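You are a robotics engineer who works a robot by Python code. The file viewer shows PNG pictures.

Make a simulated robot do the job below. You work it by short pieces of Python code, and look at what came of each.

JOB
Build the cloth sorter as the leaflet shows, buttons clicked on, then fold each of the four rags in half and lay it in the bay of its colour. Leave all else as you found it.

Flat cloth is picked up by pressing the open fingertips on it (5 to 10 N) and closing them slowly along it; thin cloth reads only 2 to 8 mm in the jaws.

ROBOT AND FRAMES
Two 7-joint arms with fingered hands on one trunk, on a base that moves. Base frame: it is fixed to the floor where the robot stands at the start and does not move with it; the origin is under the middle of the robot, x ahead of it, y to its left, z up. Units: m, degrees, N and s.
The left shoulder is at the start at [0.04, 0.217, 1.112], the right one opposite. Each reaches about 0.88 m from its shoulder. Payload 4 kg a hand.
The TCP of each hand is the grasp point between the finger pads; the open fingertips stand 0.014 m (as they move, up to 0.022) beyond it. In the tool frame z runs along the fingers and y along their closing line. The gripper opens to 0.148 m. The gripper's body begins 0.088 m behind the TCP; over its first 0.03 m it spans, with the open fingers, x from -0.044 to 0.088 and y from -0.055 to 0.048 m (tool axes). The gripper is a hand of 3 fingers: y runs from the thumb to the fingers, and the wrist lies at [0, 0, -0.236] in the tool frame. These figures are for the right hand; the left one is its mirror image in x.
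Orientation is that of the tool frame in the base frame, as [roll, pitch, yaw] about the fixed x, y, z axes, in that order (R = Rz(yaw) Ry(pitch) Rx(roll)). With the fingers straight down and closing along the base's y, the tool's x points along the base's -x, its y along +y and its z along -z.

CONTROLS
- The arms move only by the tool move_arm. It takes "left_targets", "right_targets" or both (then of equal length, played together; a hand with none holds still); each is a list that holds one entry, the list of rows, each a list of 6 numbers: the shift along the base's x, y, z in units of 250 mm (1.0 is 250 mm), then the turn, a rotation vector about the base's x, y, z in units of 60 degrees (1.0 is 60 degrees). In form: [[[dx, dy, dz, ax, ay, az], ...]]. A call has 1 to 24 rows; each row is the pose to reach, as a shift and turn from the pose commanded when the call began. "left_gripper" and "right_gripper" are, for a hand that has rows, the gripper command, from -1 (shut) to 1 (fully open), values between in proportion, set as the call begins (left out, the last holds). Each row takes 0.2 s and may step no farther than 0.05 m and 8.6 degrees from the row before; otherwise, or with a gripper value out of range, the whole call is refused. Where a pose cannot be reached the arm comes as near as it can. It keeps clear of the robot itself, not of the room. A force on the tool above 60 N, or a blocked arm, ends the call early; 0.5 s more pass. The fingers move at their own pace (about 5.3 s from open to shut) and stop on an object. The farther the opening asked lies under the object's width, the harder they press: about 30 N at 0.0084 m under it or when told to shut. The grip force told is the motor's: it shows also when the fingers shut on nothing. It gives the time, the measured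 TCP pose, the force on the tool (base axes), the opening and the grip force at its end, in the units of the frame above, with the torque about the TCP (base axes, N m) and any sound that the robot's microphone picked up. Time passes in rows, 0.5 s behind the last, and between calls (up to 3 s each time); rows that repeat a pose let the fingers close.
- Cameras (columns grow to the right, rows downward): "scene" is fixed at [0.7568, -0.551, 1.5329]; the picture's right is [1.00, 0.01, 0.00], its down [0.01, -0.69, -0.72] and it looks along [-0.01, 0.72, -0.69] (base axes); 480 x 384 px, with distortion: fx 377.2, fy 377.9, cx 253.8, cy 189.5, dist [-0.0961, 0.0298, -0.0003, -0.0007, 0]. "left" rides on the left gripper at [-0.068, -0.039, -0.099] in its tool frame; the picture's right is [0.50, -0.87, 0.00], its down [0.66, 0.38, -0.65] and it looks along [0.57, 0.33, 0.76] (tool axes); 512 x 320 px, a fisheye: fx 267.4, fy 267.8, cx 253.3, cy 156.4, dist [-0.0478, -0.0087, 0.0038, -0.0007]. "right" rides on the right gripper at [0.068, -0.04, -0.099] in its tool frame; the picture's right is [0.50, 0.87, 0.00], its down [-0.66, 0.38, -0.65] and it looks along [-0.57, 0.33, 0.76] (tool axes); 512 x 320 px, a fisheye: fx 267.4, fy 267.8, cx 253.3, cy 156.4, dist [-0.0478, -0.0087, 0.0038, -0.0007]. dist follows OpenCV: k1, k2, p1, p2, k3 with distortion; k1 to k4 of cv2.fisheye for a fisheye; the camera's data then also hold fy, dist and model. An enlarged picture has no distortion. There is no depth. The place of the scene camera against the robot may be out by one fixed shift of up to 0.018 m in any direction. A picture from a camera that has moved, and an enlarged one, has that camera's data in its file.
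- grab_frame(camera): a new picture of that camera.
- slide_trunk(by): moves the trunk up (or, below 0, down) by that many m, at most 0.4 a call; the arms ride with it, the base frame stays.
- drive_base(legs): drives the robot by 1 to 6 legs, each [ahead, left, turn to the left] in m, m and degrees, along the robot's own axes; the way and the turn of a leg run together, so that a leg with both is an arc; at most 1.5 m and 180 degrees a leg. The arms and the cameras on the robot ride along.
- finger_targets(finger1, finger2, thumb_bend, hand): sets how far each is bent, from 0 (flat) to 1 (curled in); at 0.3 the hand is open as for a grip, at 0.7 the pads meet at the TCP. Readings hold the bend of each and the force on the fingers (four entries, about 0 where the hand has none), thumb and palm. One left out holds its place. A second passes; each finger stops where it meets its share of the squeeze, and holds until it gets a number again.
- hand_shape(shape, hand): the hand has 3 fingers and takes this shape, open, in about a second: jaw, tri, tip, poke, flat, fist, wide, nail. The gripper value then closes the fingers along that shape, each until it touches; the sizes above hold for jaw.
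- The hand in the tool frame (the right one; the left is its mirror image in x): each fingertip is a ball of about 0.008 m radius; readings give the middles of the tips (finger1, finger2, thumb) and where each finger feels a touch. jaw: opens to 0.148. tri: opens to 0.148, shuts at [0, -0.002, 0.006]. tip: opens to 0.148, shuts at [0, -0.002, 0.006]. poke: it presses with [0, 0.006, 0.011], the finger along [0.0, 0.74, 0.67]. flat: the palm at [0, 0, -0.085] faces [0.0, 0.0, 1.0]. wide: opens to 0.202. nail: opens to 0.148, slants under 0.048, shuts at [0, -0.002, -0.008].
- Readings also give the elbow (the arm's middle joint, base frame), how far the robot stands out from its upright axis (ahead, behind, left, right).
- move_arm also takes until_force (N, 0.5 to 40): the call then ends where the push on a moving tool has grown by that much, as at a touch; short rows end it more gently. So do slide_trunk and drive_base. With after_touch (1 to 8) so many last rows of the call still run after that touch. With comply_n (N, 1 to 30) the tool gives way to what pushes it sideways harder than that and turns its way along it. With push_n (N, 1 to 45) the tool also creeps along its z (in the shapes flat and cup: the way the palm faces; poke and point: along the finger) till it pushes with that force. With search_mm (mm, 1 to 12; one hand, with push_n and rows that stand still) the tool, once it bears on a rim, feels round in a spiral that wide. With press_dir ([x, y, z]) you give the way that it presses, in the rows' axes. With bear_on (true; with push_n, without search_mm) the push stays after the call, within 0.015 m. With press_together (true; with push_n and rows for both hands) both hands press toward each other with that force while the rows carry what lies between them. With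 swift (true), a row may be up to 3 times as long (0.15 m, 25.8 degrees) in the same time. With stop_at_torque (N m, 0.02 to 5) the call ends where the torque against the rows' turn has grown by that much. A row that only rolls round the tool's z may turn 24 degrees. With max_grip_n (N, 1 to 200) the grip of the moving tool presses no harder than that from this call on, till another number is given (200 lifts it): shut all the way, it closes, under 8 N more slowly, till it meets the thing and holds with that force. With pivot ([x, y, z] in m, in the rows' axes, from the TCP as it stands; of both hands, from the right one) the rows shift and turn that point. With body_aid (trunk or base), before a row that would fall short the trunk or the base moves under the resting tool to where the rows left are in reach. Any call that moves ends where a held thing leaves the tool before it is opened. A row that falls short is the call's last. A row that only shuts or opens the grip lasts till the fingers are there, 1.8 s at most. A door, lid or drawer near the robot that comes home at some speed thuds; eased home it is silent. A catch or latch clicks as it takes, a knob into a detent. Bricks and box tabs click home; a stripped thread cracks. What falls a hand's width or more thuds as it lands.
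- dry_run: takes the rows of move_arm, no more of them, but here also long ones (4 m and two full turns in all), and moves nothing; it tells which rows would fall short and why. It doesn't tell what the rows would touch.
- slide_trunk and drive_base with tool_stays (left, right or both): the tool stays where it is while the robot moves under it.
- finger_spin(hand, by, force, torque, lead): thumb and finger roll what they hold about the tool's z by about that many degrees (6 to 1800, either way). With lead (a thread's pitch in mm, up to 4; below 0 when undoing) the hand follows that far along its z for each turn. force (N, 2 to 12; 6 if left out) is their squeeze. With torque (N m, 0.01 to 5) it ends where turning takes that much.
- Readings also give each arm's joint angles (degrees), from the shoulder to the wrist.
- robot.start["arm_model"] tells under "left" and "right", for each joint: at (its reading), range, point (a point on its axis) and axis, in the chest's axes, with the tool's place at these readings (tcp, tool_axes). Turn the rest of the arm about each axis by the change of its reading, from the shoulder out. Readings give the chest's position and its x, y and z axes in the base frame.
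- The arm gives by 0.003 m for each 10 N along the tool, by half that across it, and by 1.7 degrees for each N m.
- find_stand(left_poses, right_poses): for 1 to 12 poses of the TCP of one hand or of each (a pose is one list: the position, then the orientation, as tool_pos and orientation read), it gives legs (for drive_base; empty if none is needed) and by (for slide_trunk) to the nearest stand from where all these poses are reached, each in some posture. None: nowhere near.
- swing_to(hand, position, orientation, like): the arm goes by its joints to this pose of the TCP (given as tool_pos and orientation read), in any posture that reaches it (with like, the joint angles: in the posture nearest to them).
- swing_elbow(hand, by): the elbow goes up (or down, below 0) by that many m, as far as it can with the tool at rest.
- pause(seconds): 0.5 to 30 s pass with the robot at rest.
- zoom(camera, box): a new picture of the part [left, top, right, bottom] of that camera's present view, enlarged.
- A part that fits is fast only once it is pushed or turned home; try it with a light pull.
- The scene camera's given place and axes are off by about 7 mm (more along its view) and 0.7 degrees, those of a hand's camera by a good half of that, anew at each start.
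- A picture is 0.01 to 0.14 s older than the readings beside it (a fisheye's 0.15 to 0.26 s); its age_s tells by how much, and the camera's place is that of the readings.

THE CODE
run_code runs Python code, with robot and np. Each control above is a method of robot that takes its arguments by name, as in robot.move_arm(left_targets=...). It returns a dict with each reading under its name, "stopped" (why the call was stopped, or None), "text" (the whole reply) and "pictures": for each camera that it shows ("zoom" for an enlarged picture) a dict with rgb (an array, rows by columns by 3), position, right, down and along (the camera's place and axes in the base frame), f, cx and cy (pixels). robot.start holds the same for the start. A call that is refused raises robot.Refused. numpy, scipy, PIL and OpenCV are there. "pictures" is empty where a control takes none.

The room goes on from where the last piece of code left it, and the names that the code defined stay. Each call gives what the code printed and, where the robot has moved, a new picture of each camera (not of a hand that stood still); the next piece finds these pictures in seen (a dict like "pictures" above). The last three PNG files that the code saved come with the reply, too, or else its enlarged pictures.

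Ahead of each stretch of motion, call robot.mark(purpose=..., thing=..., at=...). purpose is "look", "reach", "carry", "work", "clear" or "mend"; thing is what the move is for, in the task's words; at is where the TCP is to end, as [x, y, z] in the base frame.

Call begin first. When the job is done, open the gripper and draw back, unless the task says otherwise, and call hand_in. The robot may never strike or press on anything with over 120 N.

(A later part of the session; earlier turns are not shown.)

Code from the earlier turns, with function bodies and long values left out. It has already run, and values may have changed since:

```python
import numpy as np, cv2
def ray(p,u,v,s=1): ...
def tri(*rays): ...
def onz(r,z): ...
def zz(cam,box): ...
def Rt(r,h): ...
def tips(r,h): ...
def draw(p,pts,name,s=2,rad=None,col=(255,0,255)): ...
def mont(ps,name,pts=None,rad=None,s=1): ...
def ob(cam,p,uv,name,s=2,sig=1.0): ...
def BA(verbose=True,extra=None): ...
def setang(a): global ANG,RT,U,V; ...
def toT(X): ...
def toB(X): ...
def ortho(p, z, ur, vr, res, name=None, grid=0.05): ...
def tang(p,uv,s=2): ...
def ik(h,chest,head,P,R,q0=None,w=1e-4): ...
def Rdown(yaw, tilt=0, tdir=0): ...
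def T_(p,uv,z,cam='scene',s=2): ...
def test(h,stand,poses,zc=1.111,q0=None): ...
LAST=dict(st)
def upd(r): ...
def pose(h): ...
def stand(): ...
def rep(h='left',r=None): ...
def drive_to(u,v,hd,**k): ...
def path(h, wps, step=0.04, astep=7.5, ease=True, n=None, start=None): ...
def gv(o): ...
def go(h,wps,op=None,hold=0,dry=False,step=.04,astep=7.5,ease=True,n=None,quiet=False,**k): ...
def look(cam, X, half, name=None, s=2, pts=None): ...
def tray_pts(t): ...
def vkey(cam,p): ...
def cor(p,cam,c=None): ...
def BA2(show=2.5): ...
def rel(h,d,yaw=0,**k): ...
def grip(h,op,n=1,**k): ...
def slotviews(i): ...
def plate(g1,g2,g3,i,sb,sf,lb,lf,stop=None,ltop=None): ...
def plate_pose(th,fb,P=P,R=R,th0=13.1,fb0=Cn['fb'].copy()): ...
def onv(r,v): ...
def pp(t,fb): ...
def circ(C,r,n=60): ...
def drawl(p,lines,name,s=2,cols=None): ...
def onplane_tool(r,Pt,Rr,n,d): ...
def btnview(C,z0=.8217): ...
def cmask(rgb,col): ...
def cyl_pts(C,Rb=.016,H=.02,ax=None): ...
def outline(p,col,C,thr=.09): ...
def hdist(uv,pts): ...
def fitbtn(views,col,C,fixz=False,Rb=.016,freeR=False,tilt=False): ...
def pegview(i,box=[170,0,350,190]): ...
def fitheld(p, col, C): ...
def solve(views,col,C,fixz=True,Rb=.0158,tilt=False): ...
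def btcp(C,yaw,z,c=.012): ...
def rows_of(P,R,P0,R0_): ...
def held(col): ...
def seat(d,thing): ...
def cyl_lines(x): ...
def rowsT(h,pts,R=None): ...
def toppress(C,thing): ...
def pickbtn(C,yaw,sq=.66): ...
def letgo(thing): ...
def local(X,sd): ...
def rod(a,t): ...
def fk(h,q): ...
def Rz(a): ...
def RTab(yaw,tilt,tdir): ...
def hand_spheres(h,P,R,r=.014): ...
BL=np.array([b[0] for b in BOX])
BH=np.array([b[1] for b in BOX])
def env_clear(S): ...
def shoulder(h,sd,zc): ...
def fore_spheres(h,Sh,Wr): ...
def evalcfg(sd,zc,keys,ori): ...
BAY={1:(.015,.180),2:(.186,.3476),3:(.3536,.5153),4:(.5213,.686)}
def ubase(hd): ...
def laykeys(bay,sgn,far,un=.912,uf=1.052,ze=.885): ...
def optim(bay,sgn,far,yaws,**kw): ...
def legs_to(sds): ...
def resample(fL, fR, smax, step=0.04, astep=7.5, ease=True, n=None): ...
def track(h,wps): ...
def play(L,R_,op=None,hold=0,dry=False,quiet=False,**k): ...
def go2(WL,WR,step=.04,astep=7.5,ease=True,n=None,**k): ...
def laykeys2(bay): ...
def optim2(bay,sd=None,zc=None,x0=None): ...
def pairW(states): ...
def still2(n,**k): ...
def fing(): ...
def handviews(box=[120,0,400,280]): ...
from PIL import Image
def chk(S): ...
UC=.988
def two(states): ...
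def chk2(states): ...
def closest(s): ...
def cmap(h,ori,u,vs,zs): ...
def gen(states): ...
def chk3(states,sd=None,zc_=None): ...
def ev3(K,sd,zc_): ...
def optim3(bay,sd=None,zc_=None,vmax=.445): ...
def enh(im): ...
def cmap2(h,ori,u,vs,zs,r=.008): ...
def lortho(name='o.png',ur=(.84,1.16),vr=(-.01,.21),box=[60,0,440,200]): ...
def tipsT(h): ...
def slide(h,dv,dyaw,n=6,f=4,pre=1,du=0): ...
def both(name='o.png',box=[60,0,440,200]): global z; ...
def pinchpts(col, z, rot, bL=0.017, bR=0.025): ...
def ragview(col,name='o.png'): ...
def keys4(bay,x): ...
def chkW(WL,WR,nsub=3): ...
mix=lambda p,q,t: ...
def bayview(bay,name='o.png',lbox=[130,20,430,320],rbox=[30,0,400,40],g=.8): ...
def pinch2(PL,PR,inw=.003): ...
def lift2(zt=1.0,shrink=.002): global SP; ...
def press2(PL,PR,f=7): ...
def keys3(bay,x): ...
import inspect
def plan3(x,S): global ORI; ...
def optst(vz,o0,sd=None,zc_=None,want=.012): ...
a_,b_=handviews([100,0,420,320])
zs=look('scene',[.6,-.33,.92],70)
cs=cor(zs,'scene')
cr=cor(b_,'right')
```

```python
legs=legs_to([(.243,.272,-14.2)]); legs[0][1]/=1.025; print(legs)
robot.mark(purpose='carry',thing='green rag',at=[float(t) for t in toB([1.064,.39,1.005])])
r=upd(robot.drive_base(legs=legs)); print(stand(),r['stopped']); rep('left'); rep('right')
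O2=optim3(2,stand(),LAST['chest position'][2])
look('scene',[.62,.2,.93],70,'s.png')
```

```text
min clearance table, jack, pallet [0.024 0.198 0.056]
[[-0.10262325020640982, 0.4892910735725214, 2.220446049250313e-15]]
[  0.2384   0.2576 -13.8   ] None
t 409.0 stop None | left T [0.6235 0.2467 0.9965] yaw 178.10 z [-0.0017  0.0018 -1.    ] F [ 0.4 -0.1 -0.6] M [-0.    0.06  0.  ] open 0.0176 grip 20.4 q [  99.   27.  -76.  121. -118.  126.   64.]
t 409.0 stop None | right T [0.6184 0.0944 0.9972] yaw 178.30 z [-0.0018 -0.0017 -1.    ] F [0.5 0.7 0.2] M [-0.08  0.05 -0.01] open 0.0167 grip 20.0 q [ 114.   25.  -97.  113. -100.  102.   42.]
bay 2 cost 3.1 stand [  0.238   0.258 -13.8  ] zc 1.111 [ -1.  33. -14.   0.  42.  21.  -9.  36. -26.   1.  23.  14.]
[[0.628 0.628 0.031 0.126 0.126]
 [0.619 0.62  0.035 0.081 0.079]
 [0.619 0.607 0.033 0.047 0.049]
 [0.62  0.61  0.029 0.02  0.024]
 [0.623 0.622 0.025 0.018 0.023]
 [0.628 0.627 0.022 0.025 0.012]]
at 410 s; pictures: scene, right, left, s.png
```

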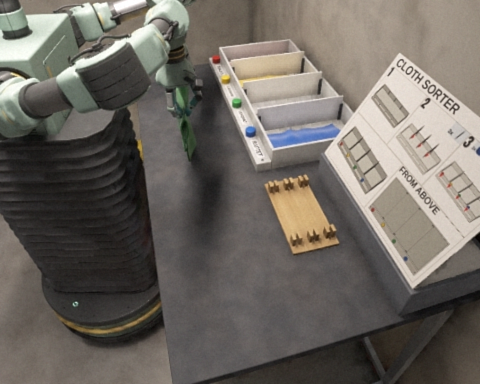

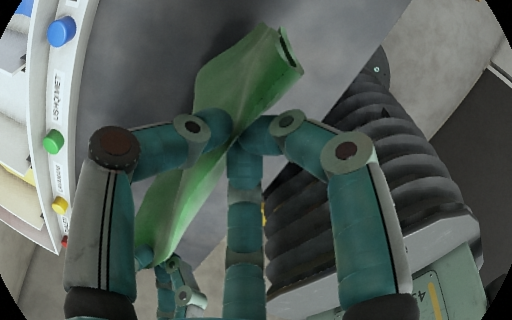

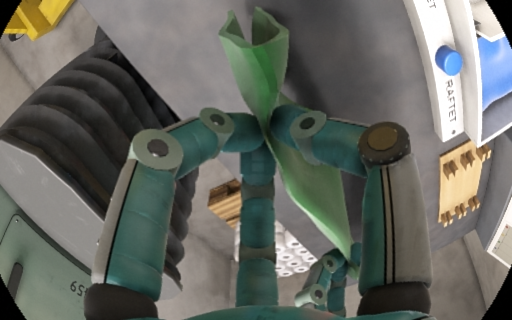

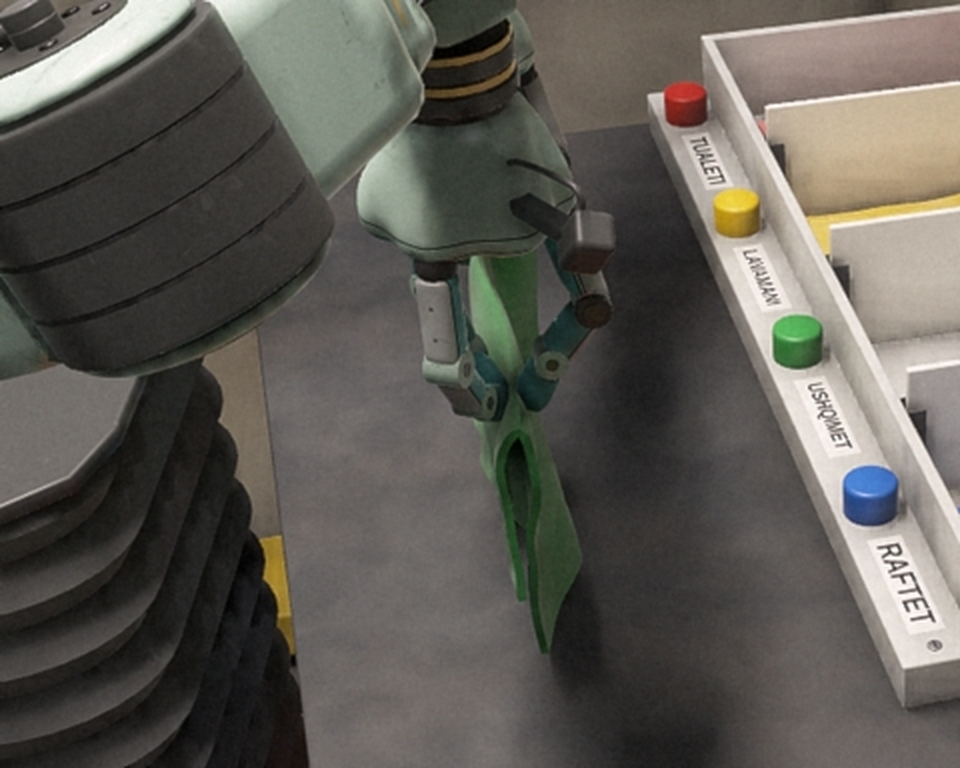

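```python
x=O2[2].copy(); K=keys3(2,x); a,b=BAY[2]
K[4]=(a+.102,.906,K[4][2],a+.102,.909,K[4][5],UC); K[5]=(a+.082,.885,K[5][2],a+.080,.892,K[5][5],UC)
ORI={'left':K[0][2],'right':K[0][5]}
S=[([.70,.245,1.05],58,.2),([.80,.325,1.07],32,.5),([.90,.38,1.07],10,.82)]
CL,CR=pairW(S); GL,GR=gen(K); chkW(CL+GL,CR+GR)
go2(CL+GL[:2],CR+GR[:2],dry=True); r=go2(CL+GL,CR+GR,dry=True)
```

```text
[[0.45  0.462 0.046 0.162 0.208]
 [0.513 0.517 0.049 0.139 0.187]
 [0.569 0.573 0.038 0.143 0.142]
 [0.628 0.628 0.031 0.126 0.126]
 [0.619 0.62  0.035 0.081 0.079]
 [0.619 0.607 0.033 0.047 0.049]
 [0.62  0.61  0.029 0.02  0.024]
 [0.621 0.624 0.024 0.011 0.024]
 [0.625 0.631 0.023 0.026 0.014]]
17 rows: ['right hand would fall short: row 15 (row 15: joint 2 at its end (1 is at the shoulder); short by 0.008 m and 1.0 degrees; no clear posture reaches the last pose from here; it does with the base 0.0 m ahead and 0.1 to the left; it does with the tool turned by [12.0, 2.0, 9.0] degrees about the base axes; with body_aid the robot looks for a place from which the rows are in reach)']
21 rows: ['right hand would fall short: row 15 (row 15: joint 2 at its end (1 is at the shoulder); short by 0.008 m and 1.0 degrees; another posture of the arm reaches the last pose; with body_aid the robot looks for a place from which the rows are in reach)']
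at 410 s; pictures: scene
```

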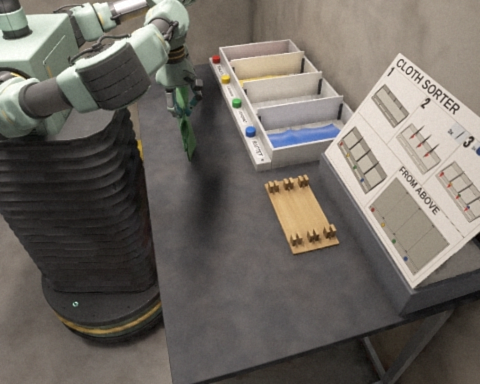

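```python
def plan2(mod,dv=0):
    global ORI,K,CL,CR,GL,GR
    x=O2[2].copy()
    for k_,v_ in mod.items(): x[k_]=v_
    K=keys3(2,x); a,b=BAY[2]
    for i in (0,1): k=list(K[i]); k[0]+=dv; k[3]+=dv; K[i]=tuple(k)
    oo=lambda o,dy:(o[0]+dy,o[1],o[2])
    K[4]=(a+.100,.907,oo(K[4][2],5),a+.100,.909,K[4][5],UC); K[5]=(a+.082,.885,oo(K[5][2],2),a+.080,.892,K[5][5],UC)
    ORI={'left':K[0][2],'right':K[0][5]}
    CL,CR=pairW(S); GL,GR=gen(K); chkW(CL+GL,CR+GR)
    go2(CL+GL[:2],CR+GR[:2],dry=True); go2(CL+GL,CR+GR,dry=True)
plan2({4:44,5:30},-.004)
```

```text
[[0.45  0.464 0.047 0.162 0.208]
 [0.513 0.517 0.049 0.139 0.187]
 [0.569 0.567 0.04  0.143 0.141]
 [0.628 0.618 0.037 0.125 0.124]
 [0.619 0.61  0.037 0.08  0.077]
 [0.619 0.6   0.035 0.047 0.05 ]
 [0.62  0.605 0.031 0.02  0.024]
 [0.622 0.622 0.023 0.017 0.024]
 [0.625 0.631 0.022 0.027 0.014]]
17 rows: ['every row is in reach']
21 rows: ['every row is in reach']
at 410 s; pictures: scene
```

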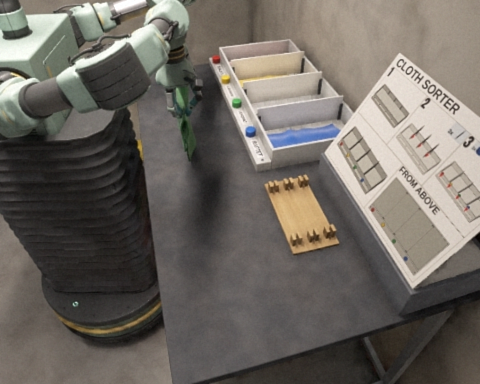

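```python
robot.mark(purpose='carry',thing='green rag',at=[float(t) for t in toB(GL[1][0])])
r=go2(CL+GL[:2],CR+GR[:2],step=.04)
a_,b_=handviews([100,0,420,320])
look('scene',[.99,.36,.93],55,'s.png')
```

```text
t 415.0 stop None | left T [1.0636 0.3856 1.0048] yaw 87.04 z [ 0.5251 -0.1375 -0.8399] F [-0.9  0.1  0. ] M [-0.01 -0.08  0.  ] open 0.0164 grip 20.2 q [ 101.   31.  -95.   49. -116.   77.  -79.]
t 415.0 stop None | right T [0.912  0.3854 1.0046] yaw 97.55 z [ 0.6021  0.3453 -0.7199] F [-0.   0.2 -0.4] M [-0.04 -0.07 -0.03] open 0.0158 grip 20.3 q [  96.  -17.  -86.   53. -127.   66.  134.]
at 416 s; pictures: scene, right, left, hv.png, s.png
```

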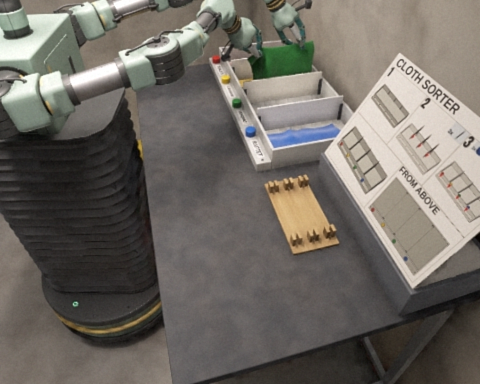

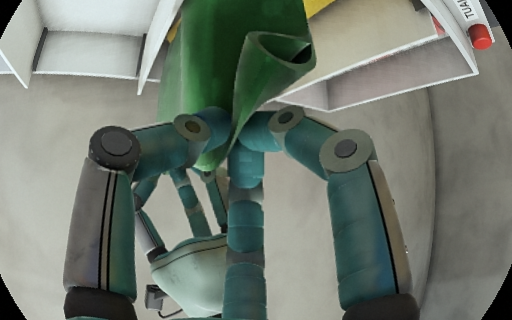

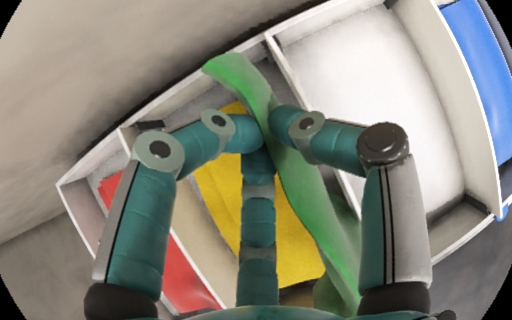

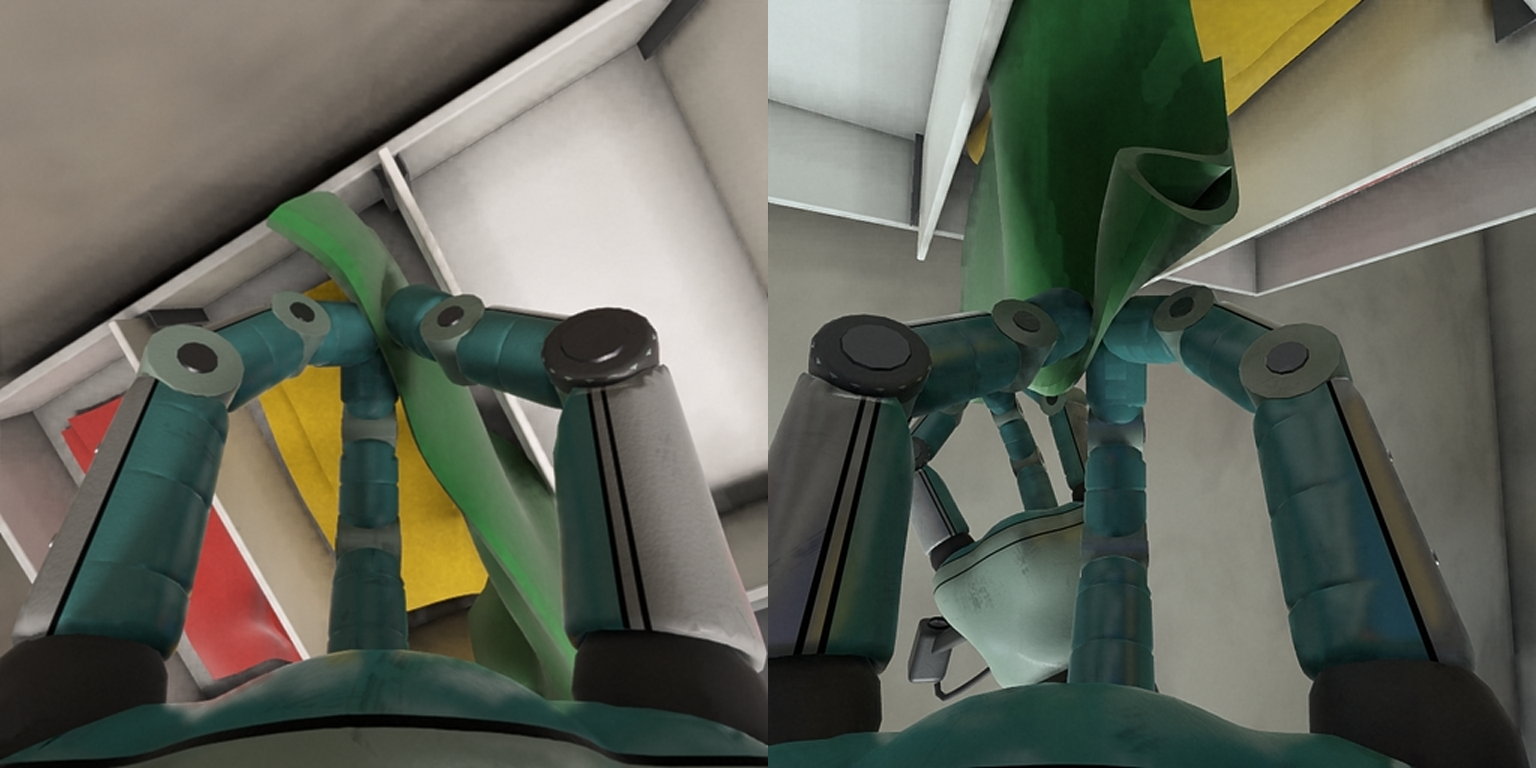

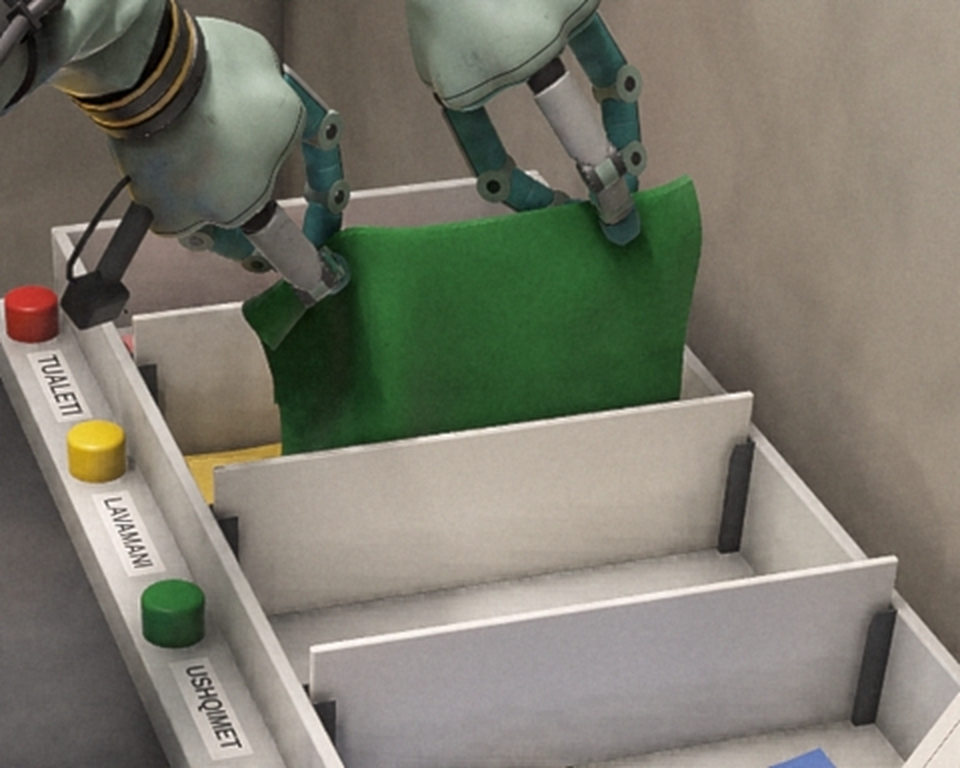

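```python
robot.mark(purpose='work',thing='green rag',at=[float(t) for t in toB(GL[-1][0])])
r=go2(GL[2:],GR[2:],step=.018)
zl,zr=bayview(2,lbox=[130,20,430,320],rbox=[150,0,450,300])
Image.fromarray(np.hstack([zl['rgb'],zr['rgb']])).resize((1536,768),Image.BICUBIC).save('hv.png')
look('scene',[.99,.27,.88],55,'s.png')
```

```text
t 418.7 stop None | left T [1.0639 0.2677 0.8847] yaw 79.50 z [ 0.5272 -0.2548 -0.8106] F [-0.8 -0.4  0.1] M [ 0.06 -0.08  0.09] open 0.0155 grip 19.7 q [  87.   21.  -91.   45. -116.   61.  -72.]
t 418.7 stop None | right T [0.913  0.2664 0.8923] yaw 92.42 z [ 0.382   0.0978 -0.919 ] F [-0.1  0.2  0.2] M [-0.05 -0.04  0.01] open 0.0157 grip 19.6 q [  92.  -16.  -95.   40. -119.   80.  111.]
at 419 s; pictures: scene, right, left, o.png, hv.png, s.png
```

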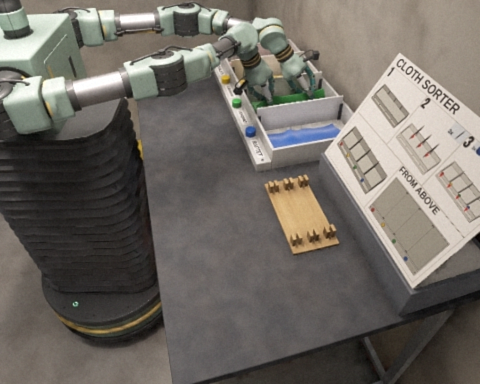

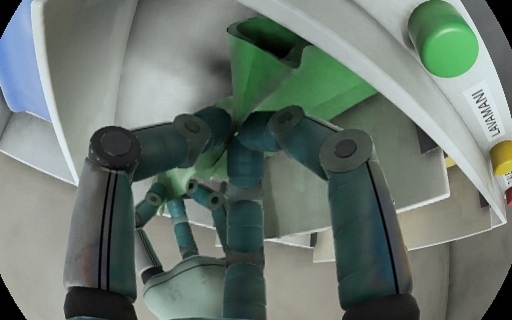

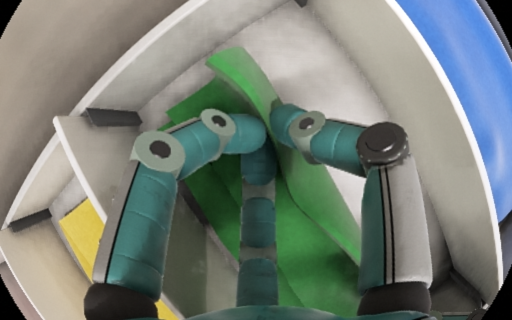

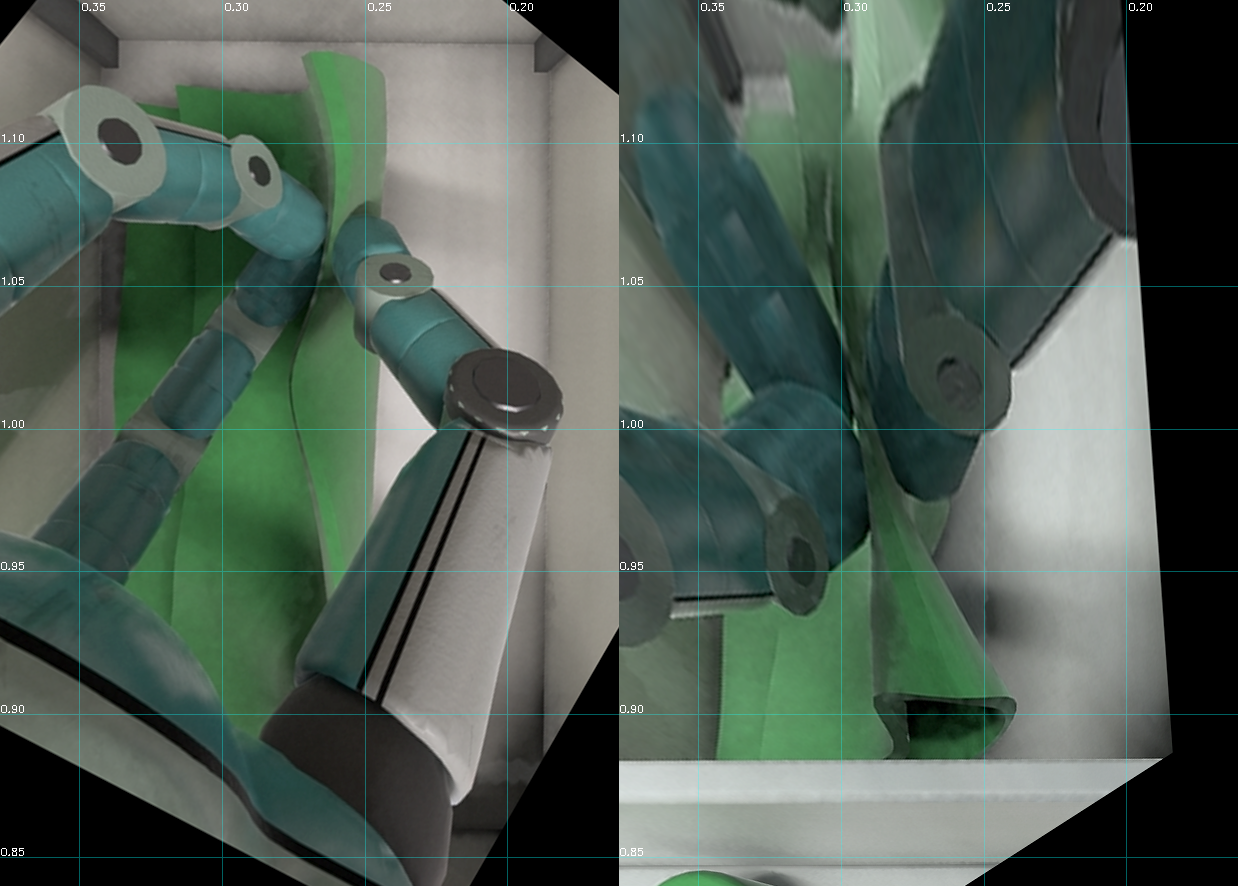

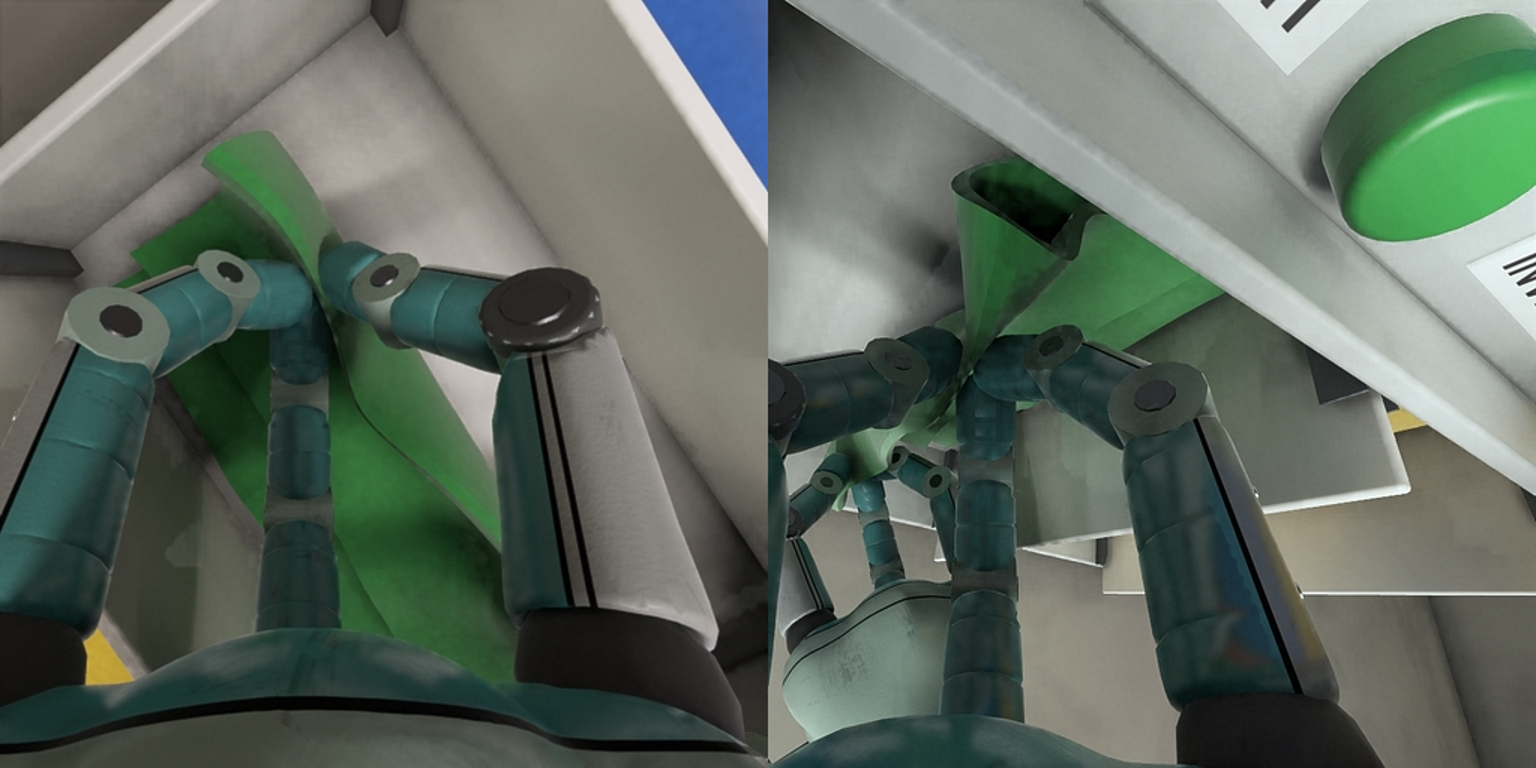

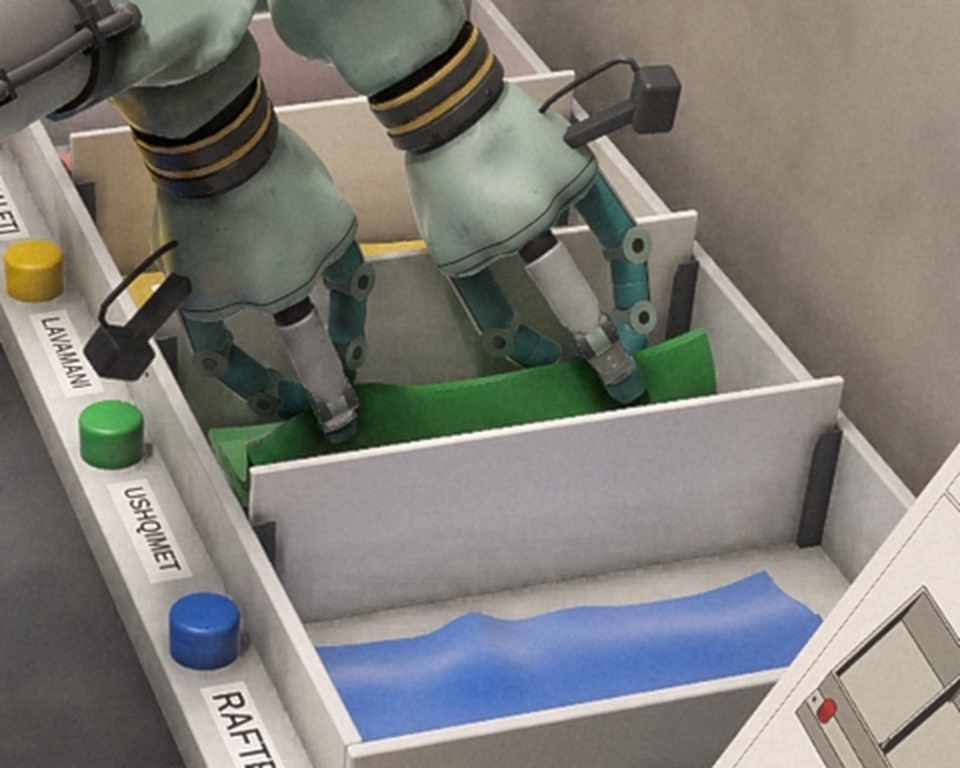

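```python
PLn,RLn=pose('left'); PRn,RRn=pose('right'); PLn=toT(PLn); PRn=toT(PRn)
robot.mark(purpose='clear',thing='green rag',at=[float(t) for t in toB([1.04,.30,1.05])])
WL=[(PLn+[0,-.001,0],RLn)]; WR=[(np.array([.911,.263,.890]),Rdown(91,19,13))]
chkW(WL,WR)
L_,R__=resample(track('left',WL),track('right',WR),1,.04,7.5,False,1)
rl=rows_of(L_[0],L_[1],*pose('left')); rr=rows_of(R__[0],R__[1],*pose('right'))
r=upd(robot.move_arm(left_targets=[rl*5],right_targets=[rr*5],left_gripper=gv(.04),right_gripper=gv(.036))); rep('left'); rep('right')
PLn,RLn=pose('left'); PRn,RRn=pose('right'); PLn=toT(PLn); PRn=toT(PRn)
WL=[(PLn+[-.004,.002,.05],RLn),(np.array([1.04,.29,1.05]),RLn)]
WR=[(PRn+[0,.002,.05],RRn),(np.array([.895,.27,1.06]),Rdown(91,23,15))]
chkW(WL,WR)
r=go2(WL,WR,step=.035)
zl,zr=bayview(2)
Image.fromarray(np.hstack([cv2.resize(zl['rgb'],(768,768),interpolation=cv2.INTER_CUBIC),cv2.resize(zr['rgb'],(768,768),interpolation=cv2.INTER_CUBIC)])).save('hv.png')
```

```text
[[0.626 0.645 0.018 0.028 0.014]]
t 420.8 stop None | left T [1.064  0.2668 0.8848] yaw 79.46 z [ 0.5271 -0.254  -0.811 ] F [-1.1 -0.1 -0.1] M [ 0.02 -0.15  0.07] open 0.0389 grip 0.1 q [  87.   21.  -91.   45. -116.   61.  -72.]
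t 420.8 stop None | right T [0.9099 0.2624 0.8901] yaw 91.38 z [ 0.3197  0.0703 -0.9449] F [0.1 0.5 0.4] M [-0.06  0.03 -0.01] open 0.0362 grip 0.1 q [  92.  -20.  -96.   30. -116.   84.  103.]
[[0.621 0.646 0.016 0.039 0.049]
 [0.611 0.639 0.023 0.124 0.145]]
t 423.4 stop None | left T [1.0396 0.2907 1.0504] yaw 79.49 z [ 0.5213 -0.2529 -0.815 ] F [-1.  -0.5 -0.7] M [ 0.05 -0.18  0.1 ] open 0.0389 grip 0.0 q [ 104.   26.  -93.   52. -113.   78.  -77.]
t 423.4 stop None | right T [0.895  0.27   1.0605] yaw 92.17 z [ 0.3727  0.0965 -0.9229] F [-0.2 -0.   0. ] M [ 0.01 -0.03  0.  ] open 0.0362 grip 0.1 q [ 109.  -18.  -92.   33. -111.   96.   99.]
at 423 s; pictures: scene, right, left, o.png, hv.png
```

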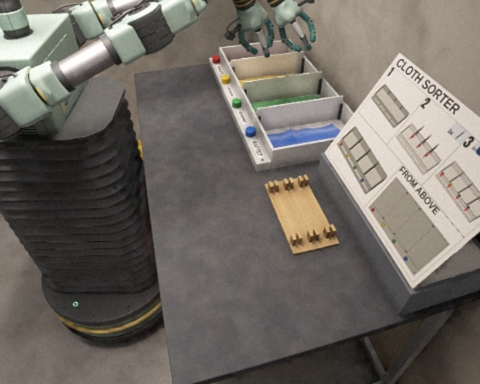

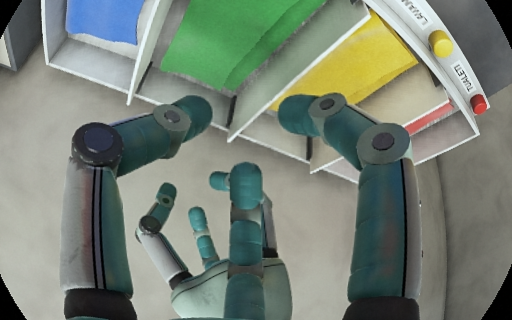

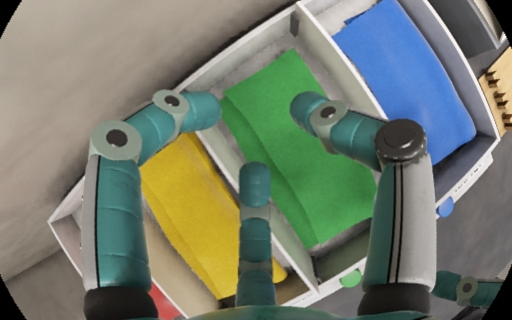

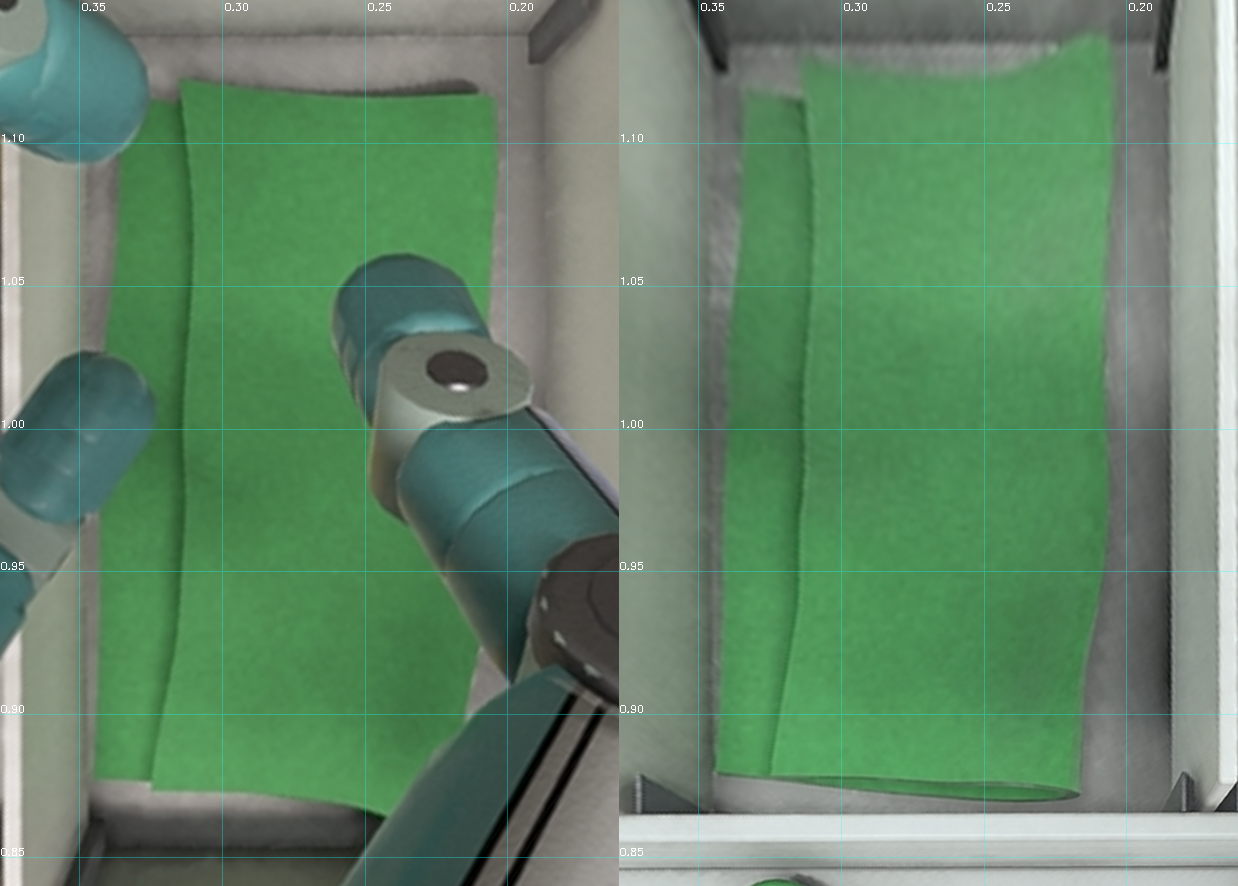

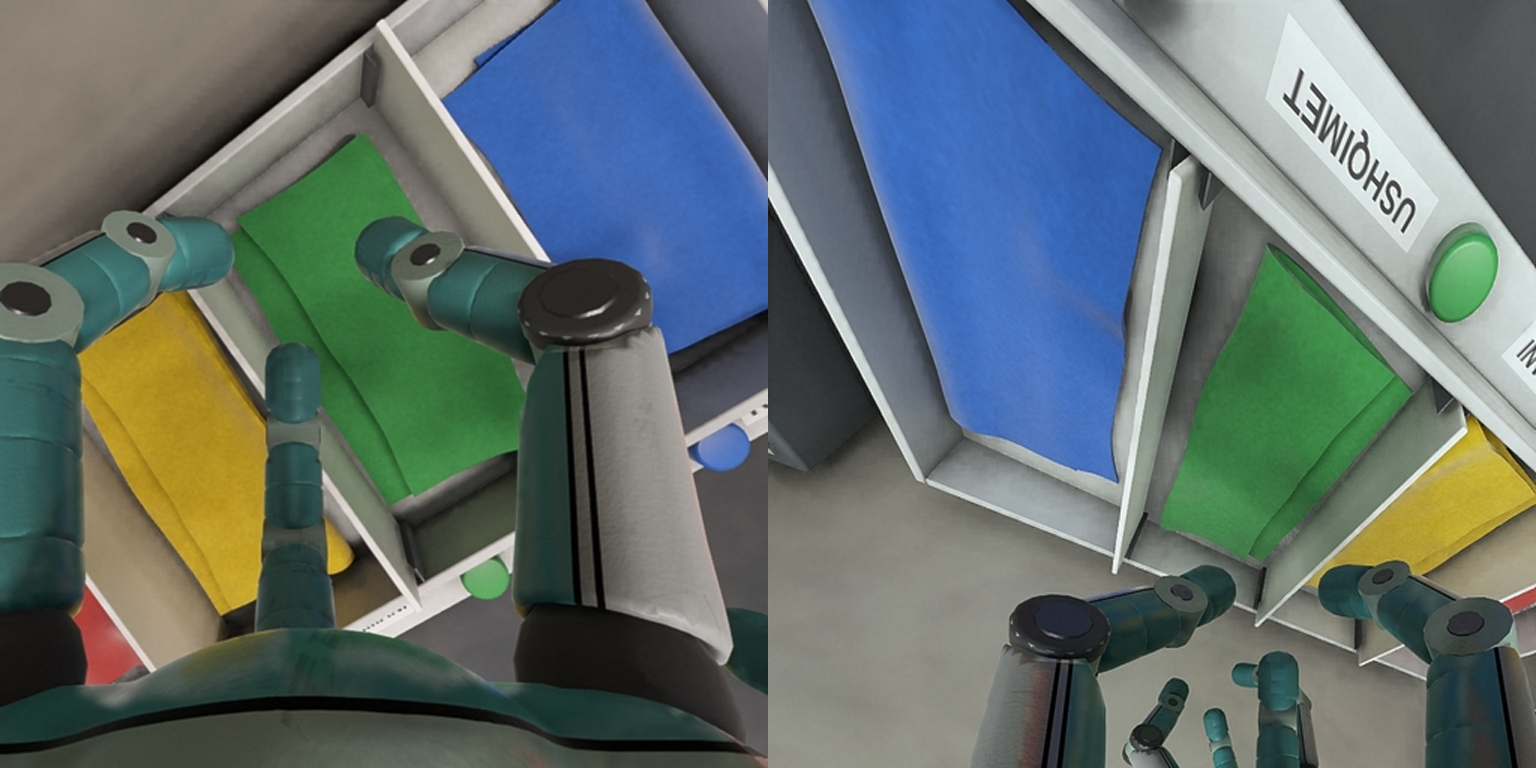

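```python
zl=zz('left',[310,0,512,202]); zr=zz('right',[0,0,200,100])
ims=[ortho(cor(p,c),.832,(.84,1.15),(-.01,.21),.00035) for p,c in ((zl,'left'),(zr,'right'))]
Image.fromarray(np.clip((np.hstack(ims)/255.)**.8*255,0,255).astype(np.uint8)).save('o.png')
zl2=zz('left',[325,0,395,70]); zr2=zz('right',[90,10,160,80])
Image.fromarray(np.hstack([cv2.resize(p['rgb'],(700,700),interpolation=cv2.INTER_CUBIC) for p in (zl2,zr2)])).save('hv.png')
look('scene',[.99,.1,.85],45,'s.png')
```

```text
at 423 s; pictures: o.png, hv.png, s.png
```

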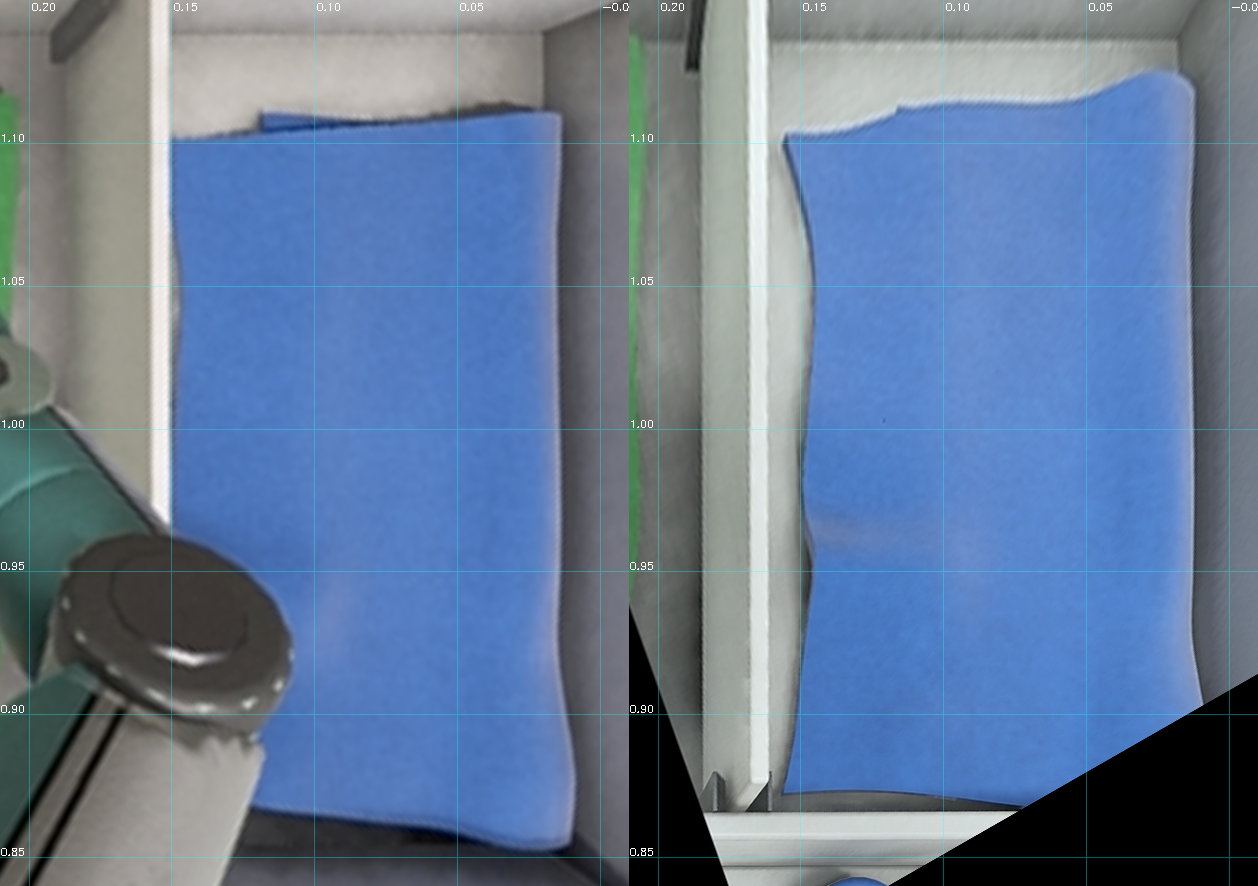

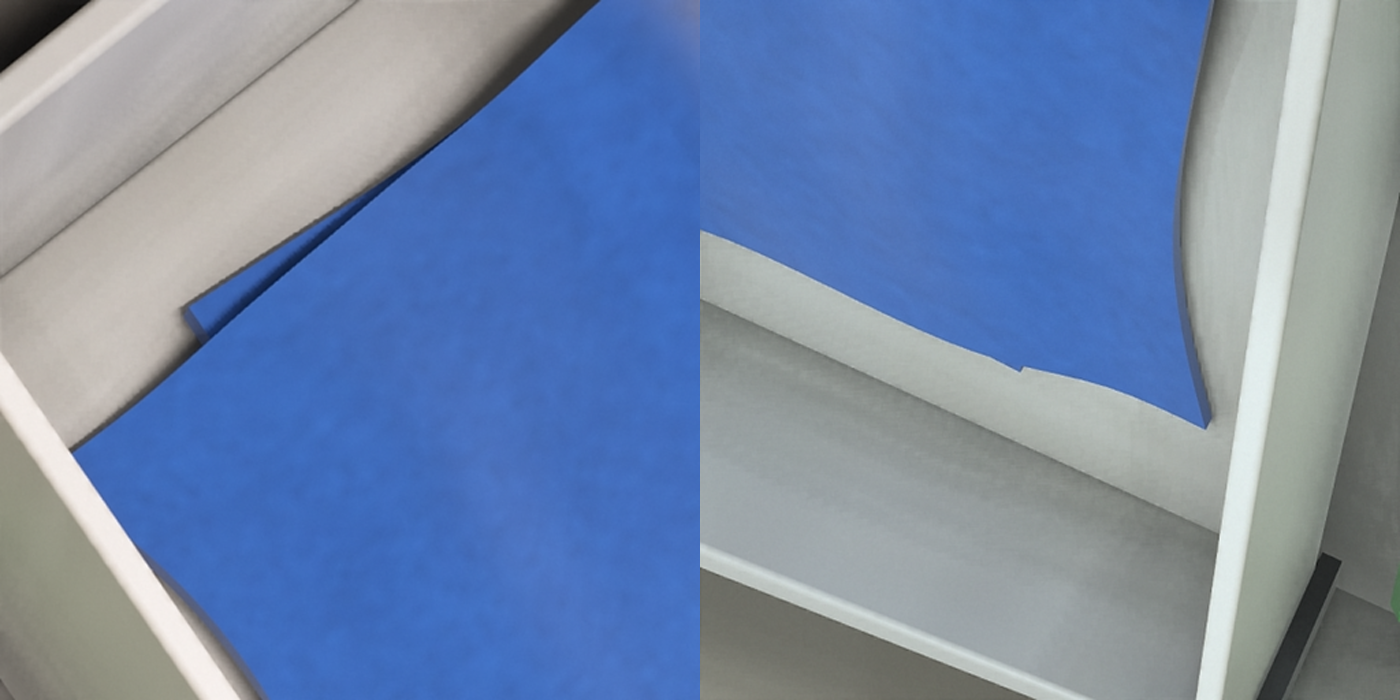

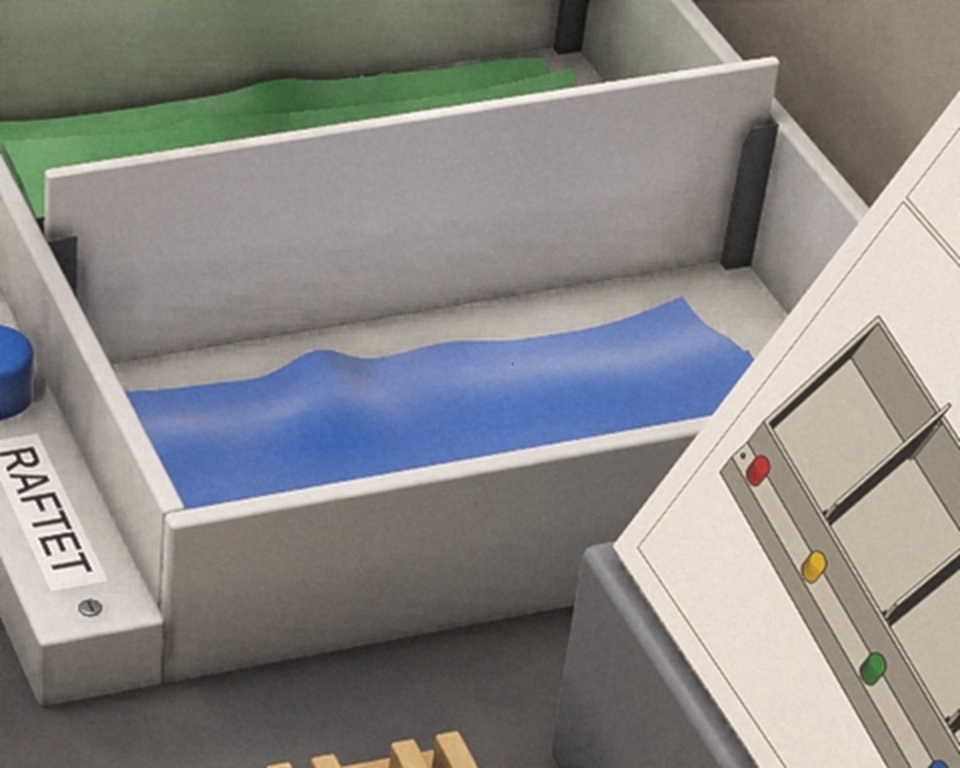

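```python
sdB=np.array([.2475,.080,-14.0]); zc=LAST['chest position'][2]
def hand_sph2(h,P,R,rs):
    # rs: radial tip distance for finger(+x), finger(-x), thumb
    sx=1 if h=='right' else -1; S=[]
    for ang,r in zip((30,150,270),rs):
        e=np.array([np.cos(np.radians(ang)),np.sin(np.radians(ang)),0]); k=[(r,.006),(r+.014,-.012),(.043+r*.42,-.043),(.04,-.088)]
        for i in range(3):
            for t in (0,.5): S.append(np.r_[e*(k[i][0]*(1-t)+k[i+1][0]*t)+[0,0,k[i][1]*(1-t)+k[i+1][1]*t],.009 if i==0 else .0125])
        S.append(np.r_[e*.03+[0,0,-.11],.025])
    S+=[[sx*.076,-.044,-.108,.021],[sx*.055,-.032,-.118,.012],[0,0,-.14,.04],[0,0,-.18,.042],[0,0,-.236,.052]]
    S=np.array(S,float); return np.c_[P+S[:,:3]@R.T,S[:,3]]
def envd(S):
    d=np.maximum(BL[None]-S[:,None,:3],S[:,None,:3]-BH[None]); o=np.linalg.norm(np.maximum(d,0),axis=2)+np.minimum(d.max(2),0)
    return (o-S[:,3:4]).min(1)
for yaw in (185,192,200):
  for v in (.12,.125,.13):
    R=RTab(yaw,2,230); S_=hand_sph2('left',np.array([.95,v,.839]),R,(.021,.021,.058)); d=envd(S_)
    f,dist=fore_spheres('left',shoulder('left',sdB,zc),S_[-1,:3])
    print(yaw,v,'clear',d.min().round(4),d.argmin(),'cam',d[21].round(4),'reach',round(dist,3),'tips',S_[[0,7,14],:3].round(3).tolist())
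```

```text
185 0.12 clear 0.0039 11 cam 0.014 reach 0.637 tips [[0.941, 0.101, 0.834], [0.938, 0.137, 0.833], [1.008, 0.125, 0.832]]
185 0.125 clear -0.0011 11 cam 0.0166 reach 0.635 tips [[0.941, 0.106, 0.834], [0.938, 0.142, 0.833], [1.008, 0.13, 0.832]]
185 0.13 clear -0.0061 11 cam 0.0197 reach 0.634 tips [[0.941, 0.111, 0.834], [0.938, 0.147, 0.833], [1.008, 0.135, 0.832]]
192 0.12 clear 0.0078 11 cam 0.0162 reach 0.637 tips [[0.943, 0.1, 0.834], [0.936, 0.135, 0.833], [1.007, 0.132, 0.831]]
192 0.125 clear 0.0028 11 cam 0.0191 reach 0.635 tips [[0.943, 0.105, 0.834], [0.936, 0.14, 0.833], [1.007, 0.137, 0.831]]
192 0.13 clear -0.0022 11 cam 0.0224 reach 0.634 tips [[0.943, 0.11, 0.834], [0.936, 0.145, 0.833], [1.007, 0.142, 0.831]]
200 0.12 clear 0.013 11 cam 0.018 reach 0.637 tips [[0.946, 0.099, 0.834], [0.934, 0.133, 0.833], [1.004, 0.14, 0.831]]
200 0.125 clear 0.008 11 cam 0.0212 reach 0.635 tips [[0.946, 0.104, 0.834], [0.934, 0.138, 0.833], [1.004, 0.145, 0.831]]
200 0.13 clear 0.003 11 cam 0.0247 reach 0.634 tips [[0.946, 0.109, 0.834], [0.934, 0.143, 0.833], [1.004, 0.15, 0.831]]
at 423 s; pictures: none, as the robot has not moved
```

```python
robot.mark(purpose='mend',thing='blue rag',at=[float(t) for t in toB([.95,.123,.853])])
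legs=legs_to([sdB]); print(legs)
r=upd(robot.drive_base(legs=legs)); print(stand(),r['stopped']); rep('left'); rep('right')
zl,zr=bayview(1)
Image.fromarray(np.hstack([cv2.resize(zl['rgb'],(768,768),interpolation=cv2.INTER_CUBIC),cv2.resize(zr['rgb'],(768,768),interpolation=cv2.INTER_CUBIC)])).save('hv.png')
```

```text
min clearance table, jack, pallet [0.02  0.212 0.375]
[[0.05146753831711786, -0.17023984878874504, -0.1999999999999984]]
[  0.2502   0.0792 -13.8   ] None
t 425.4 stop None | left T [1.0503 0.1085 1.0499] yaw 79.25 z [ 0.5203 -0.254  -0.8154] F [-1.1 -0.3 -0.6] M [ 0.02 -0.19  0.06] open 0.0389 grip 0.1 q [ 104.   26.  -93.   52. -113.   78.  -77.]
t 425.4 stop None | right T [0.906  0.0888 1.0596] yaw 91.88 z [ 0.3797  0.0973 -0.92  ] F [0.1 0.8 0. ] M [-0.15  0.02 -0.05] open 0.0362 grip 0.1 q [ 109.  -18.  -92.   34. -112.   95.  100.]
at 425 s; pictures: scene, right, left, o.png, hv.png
```

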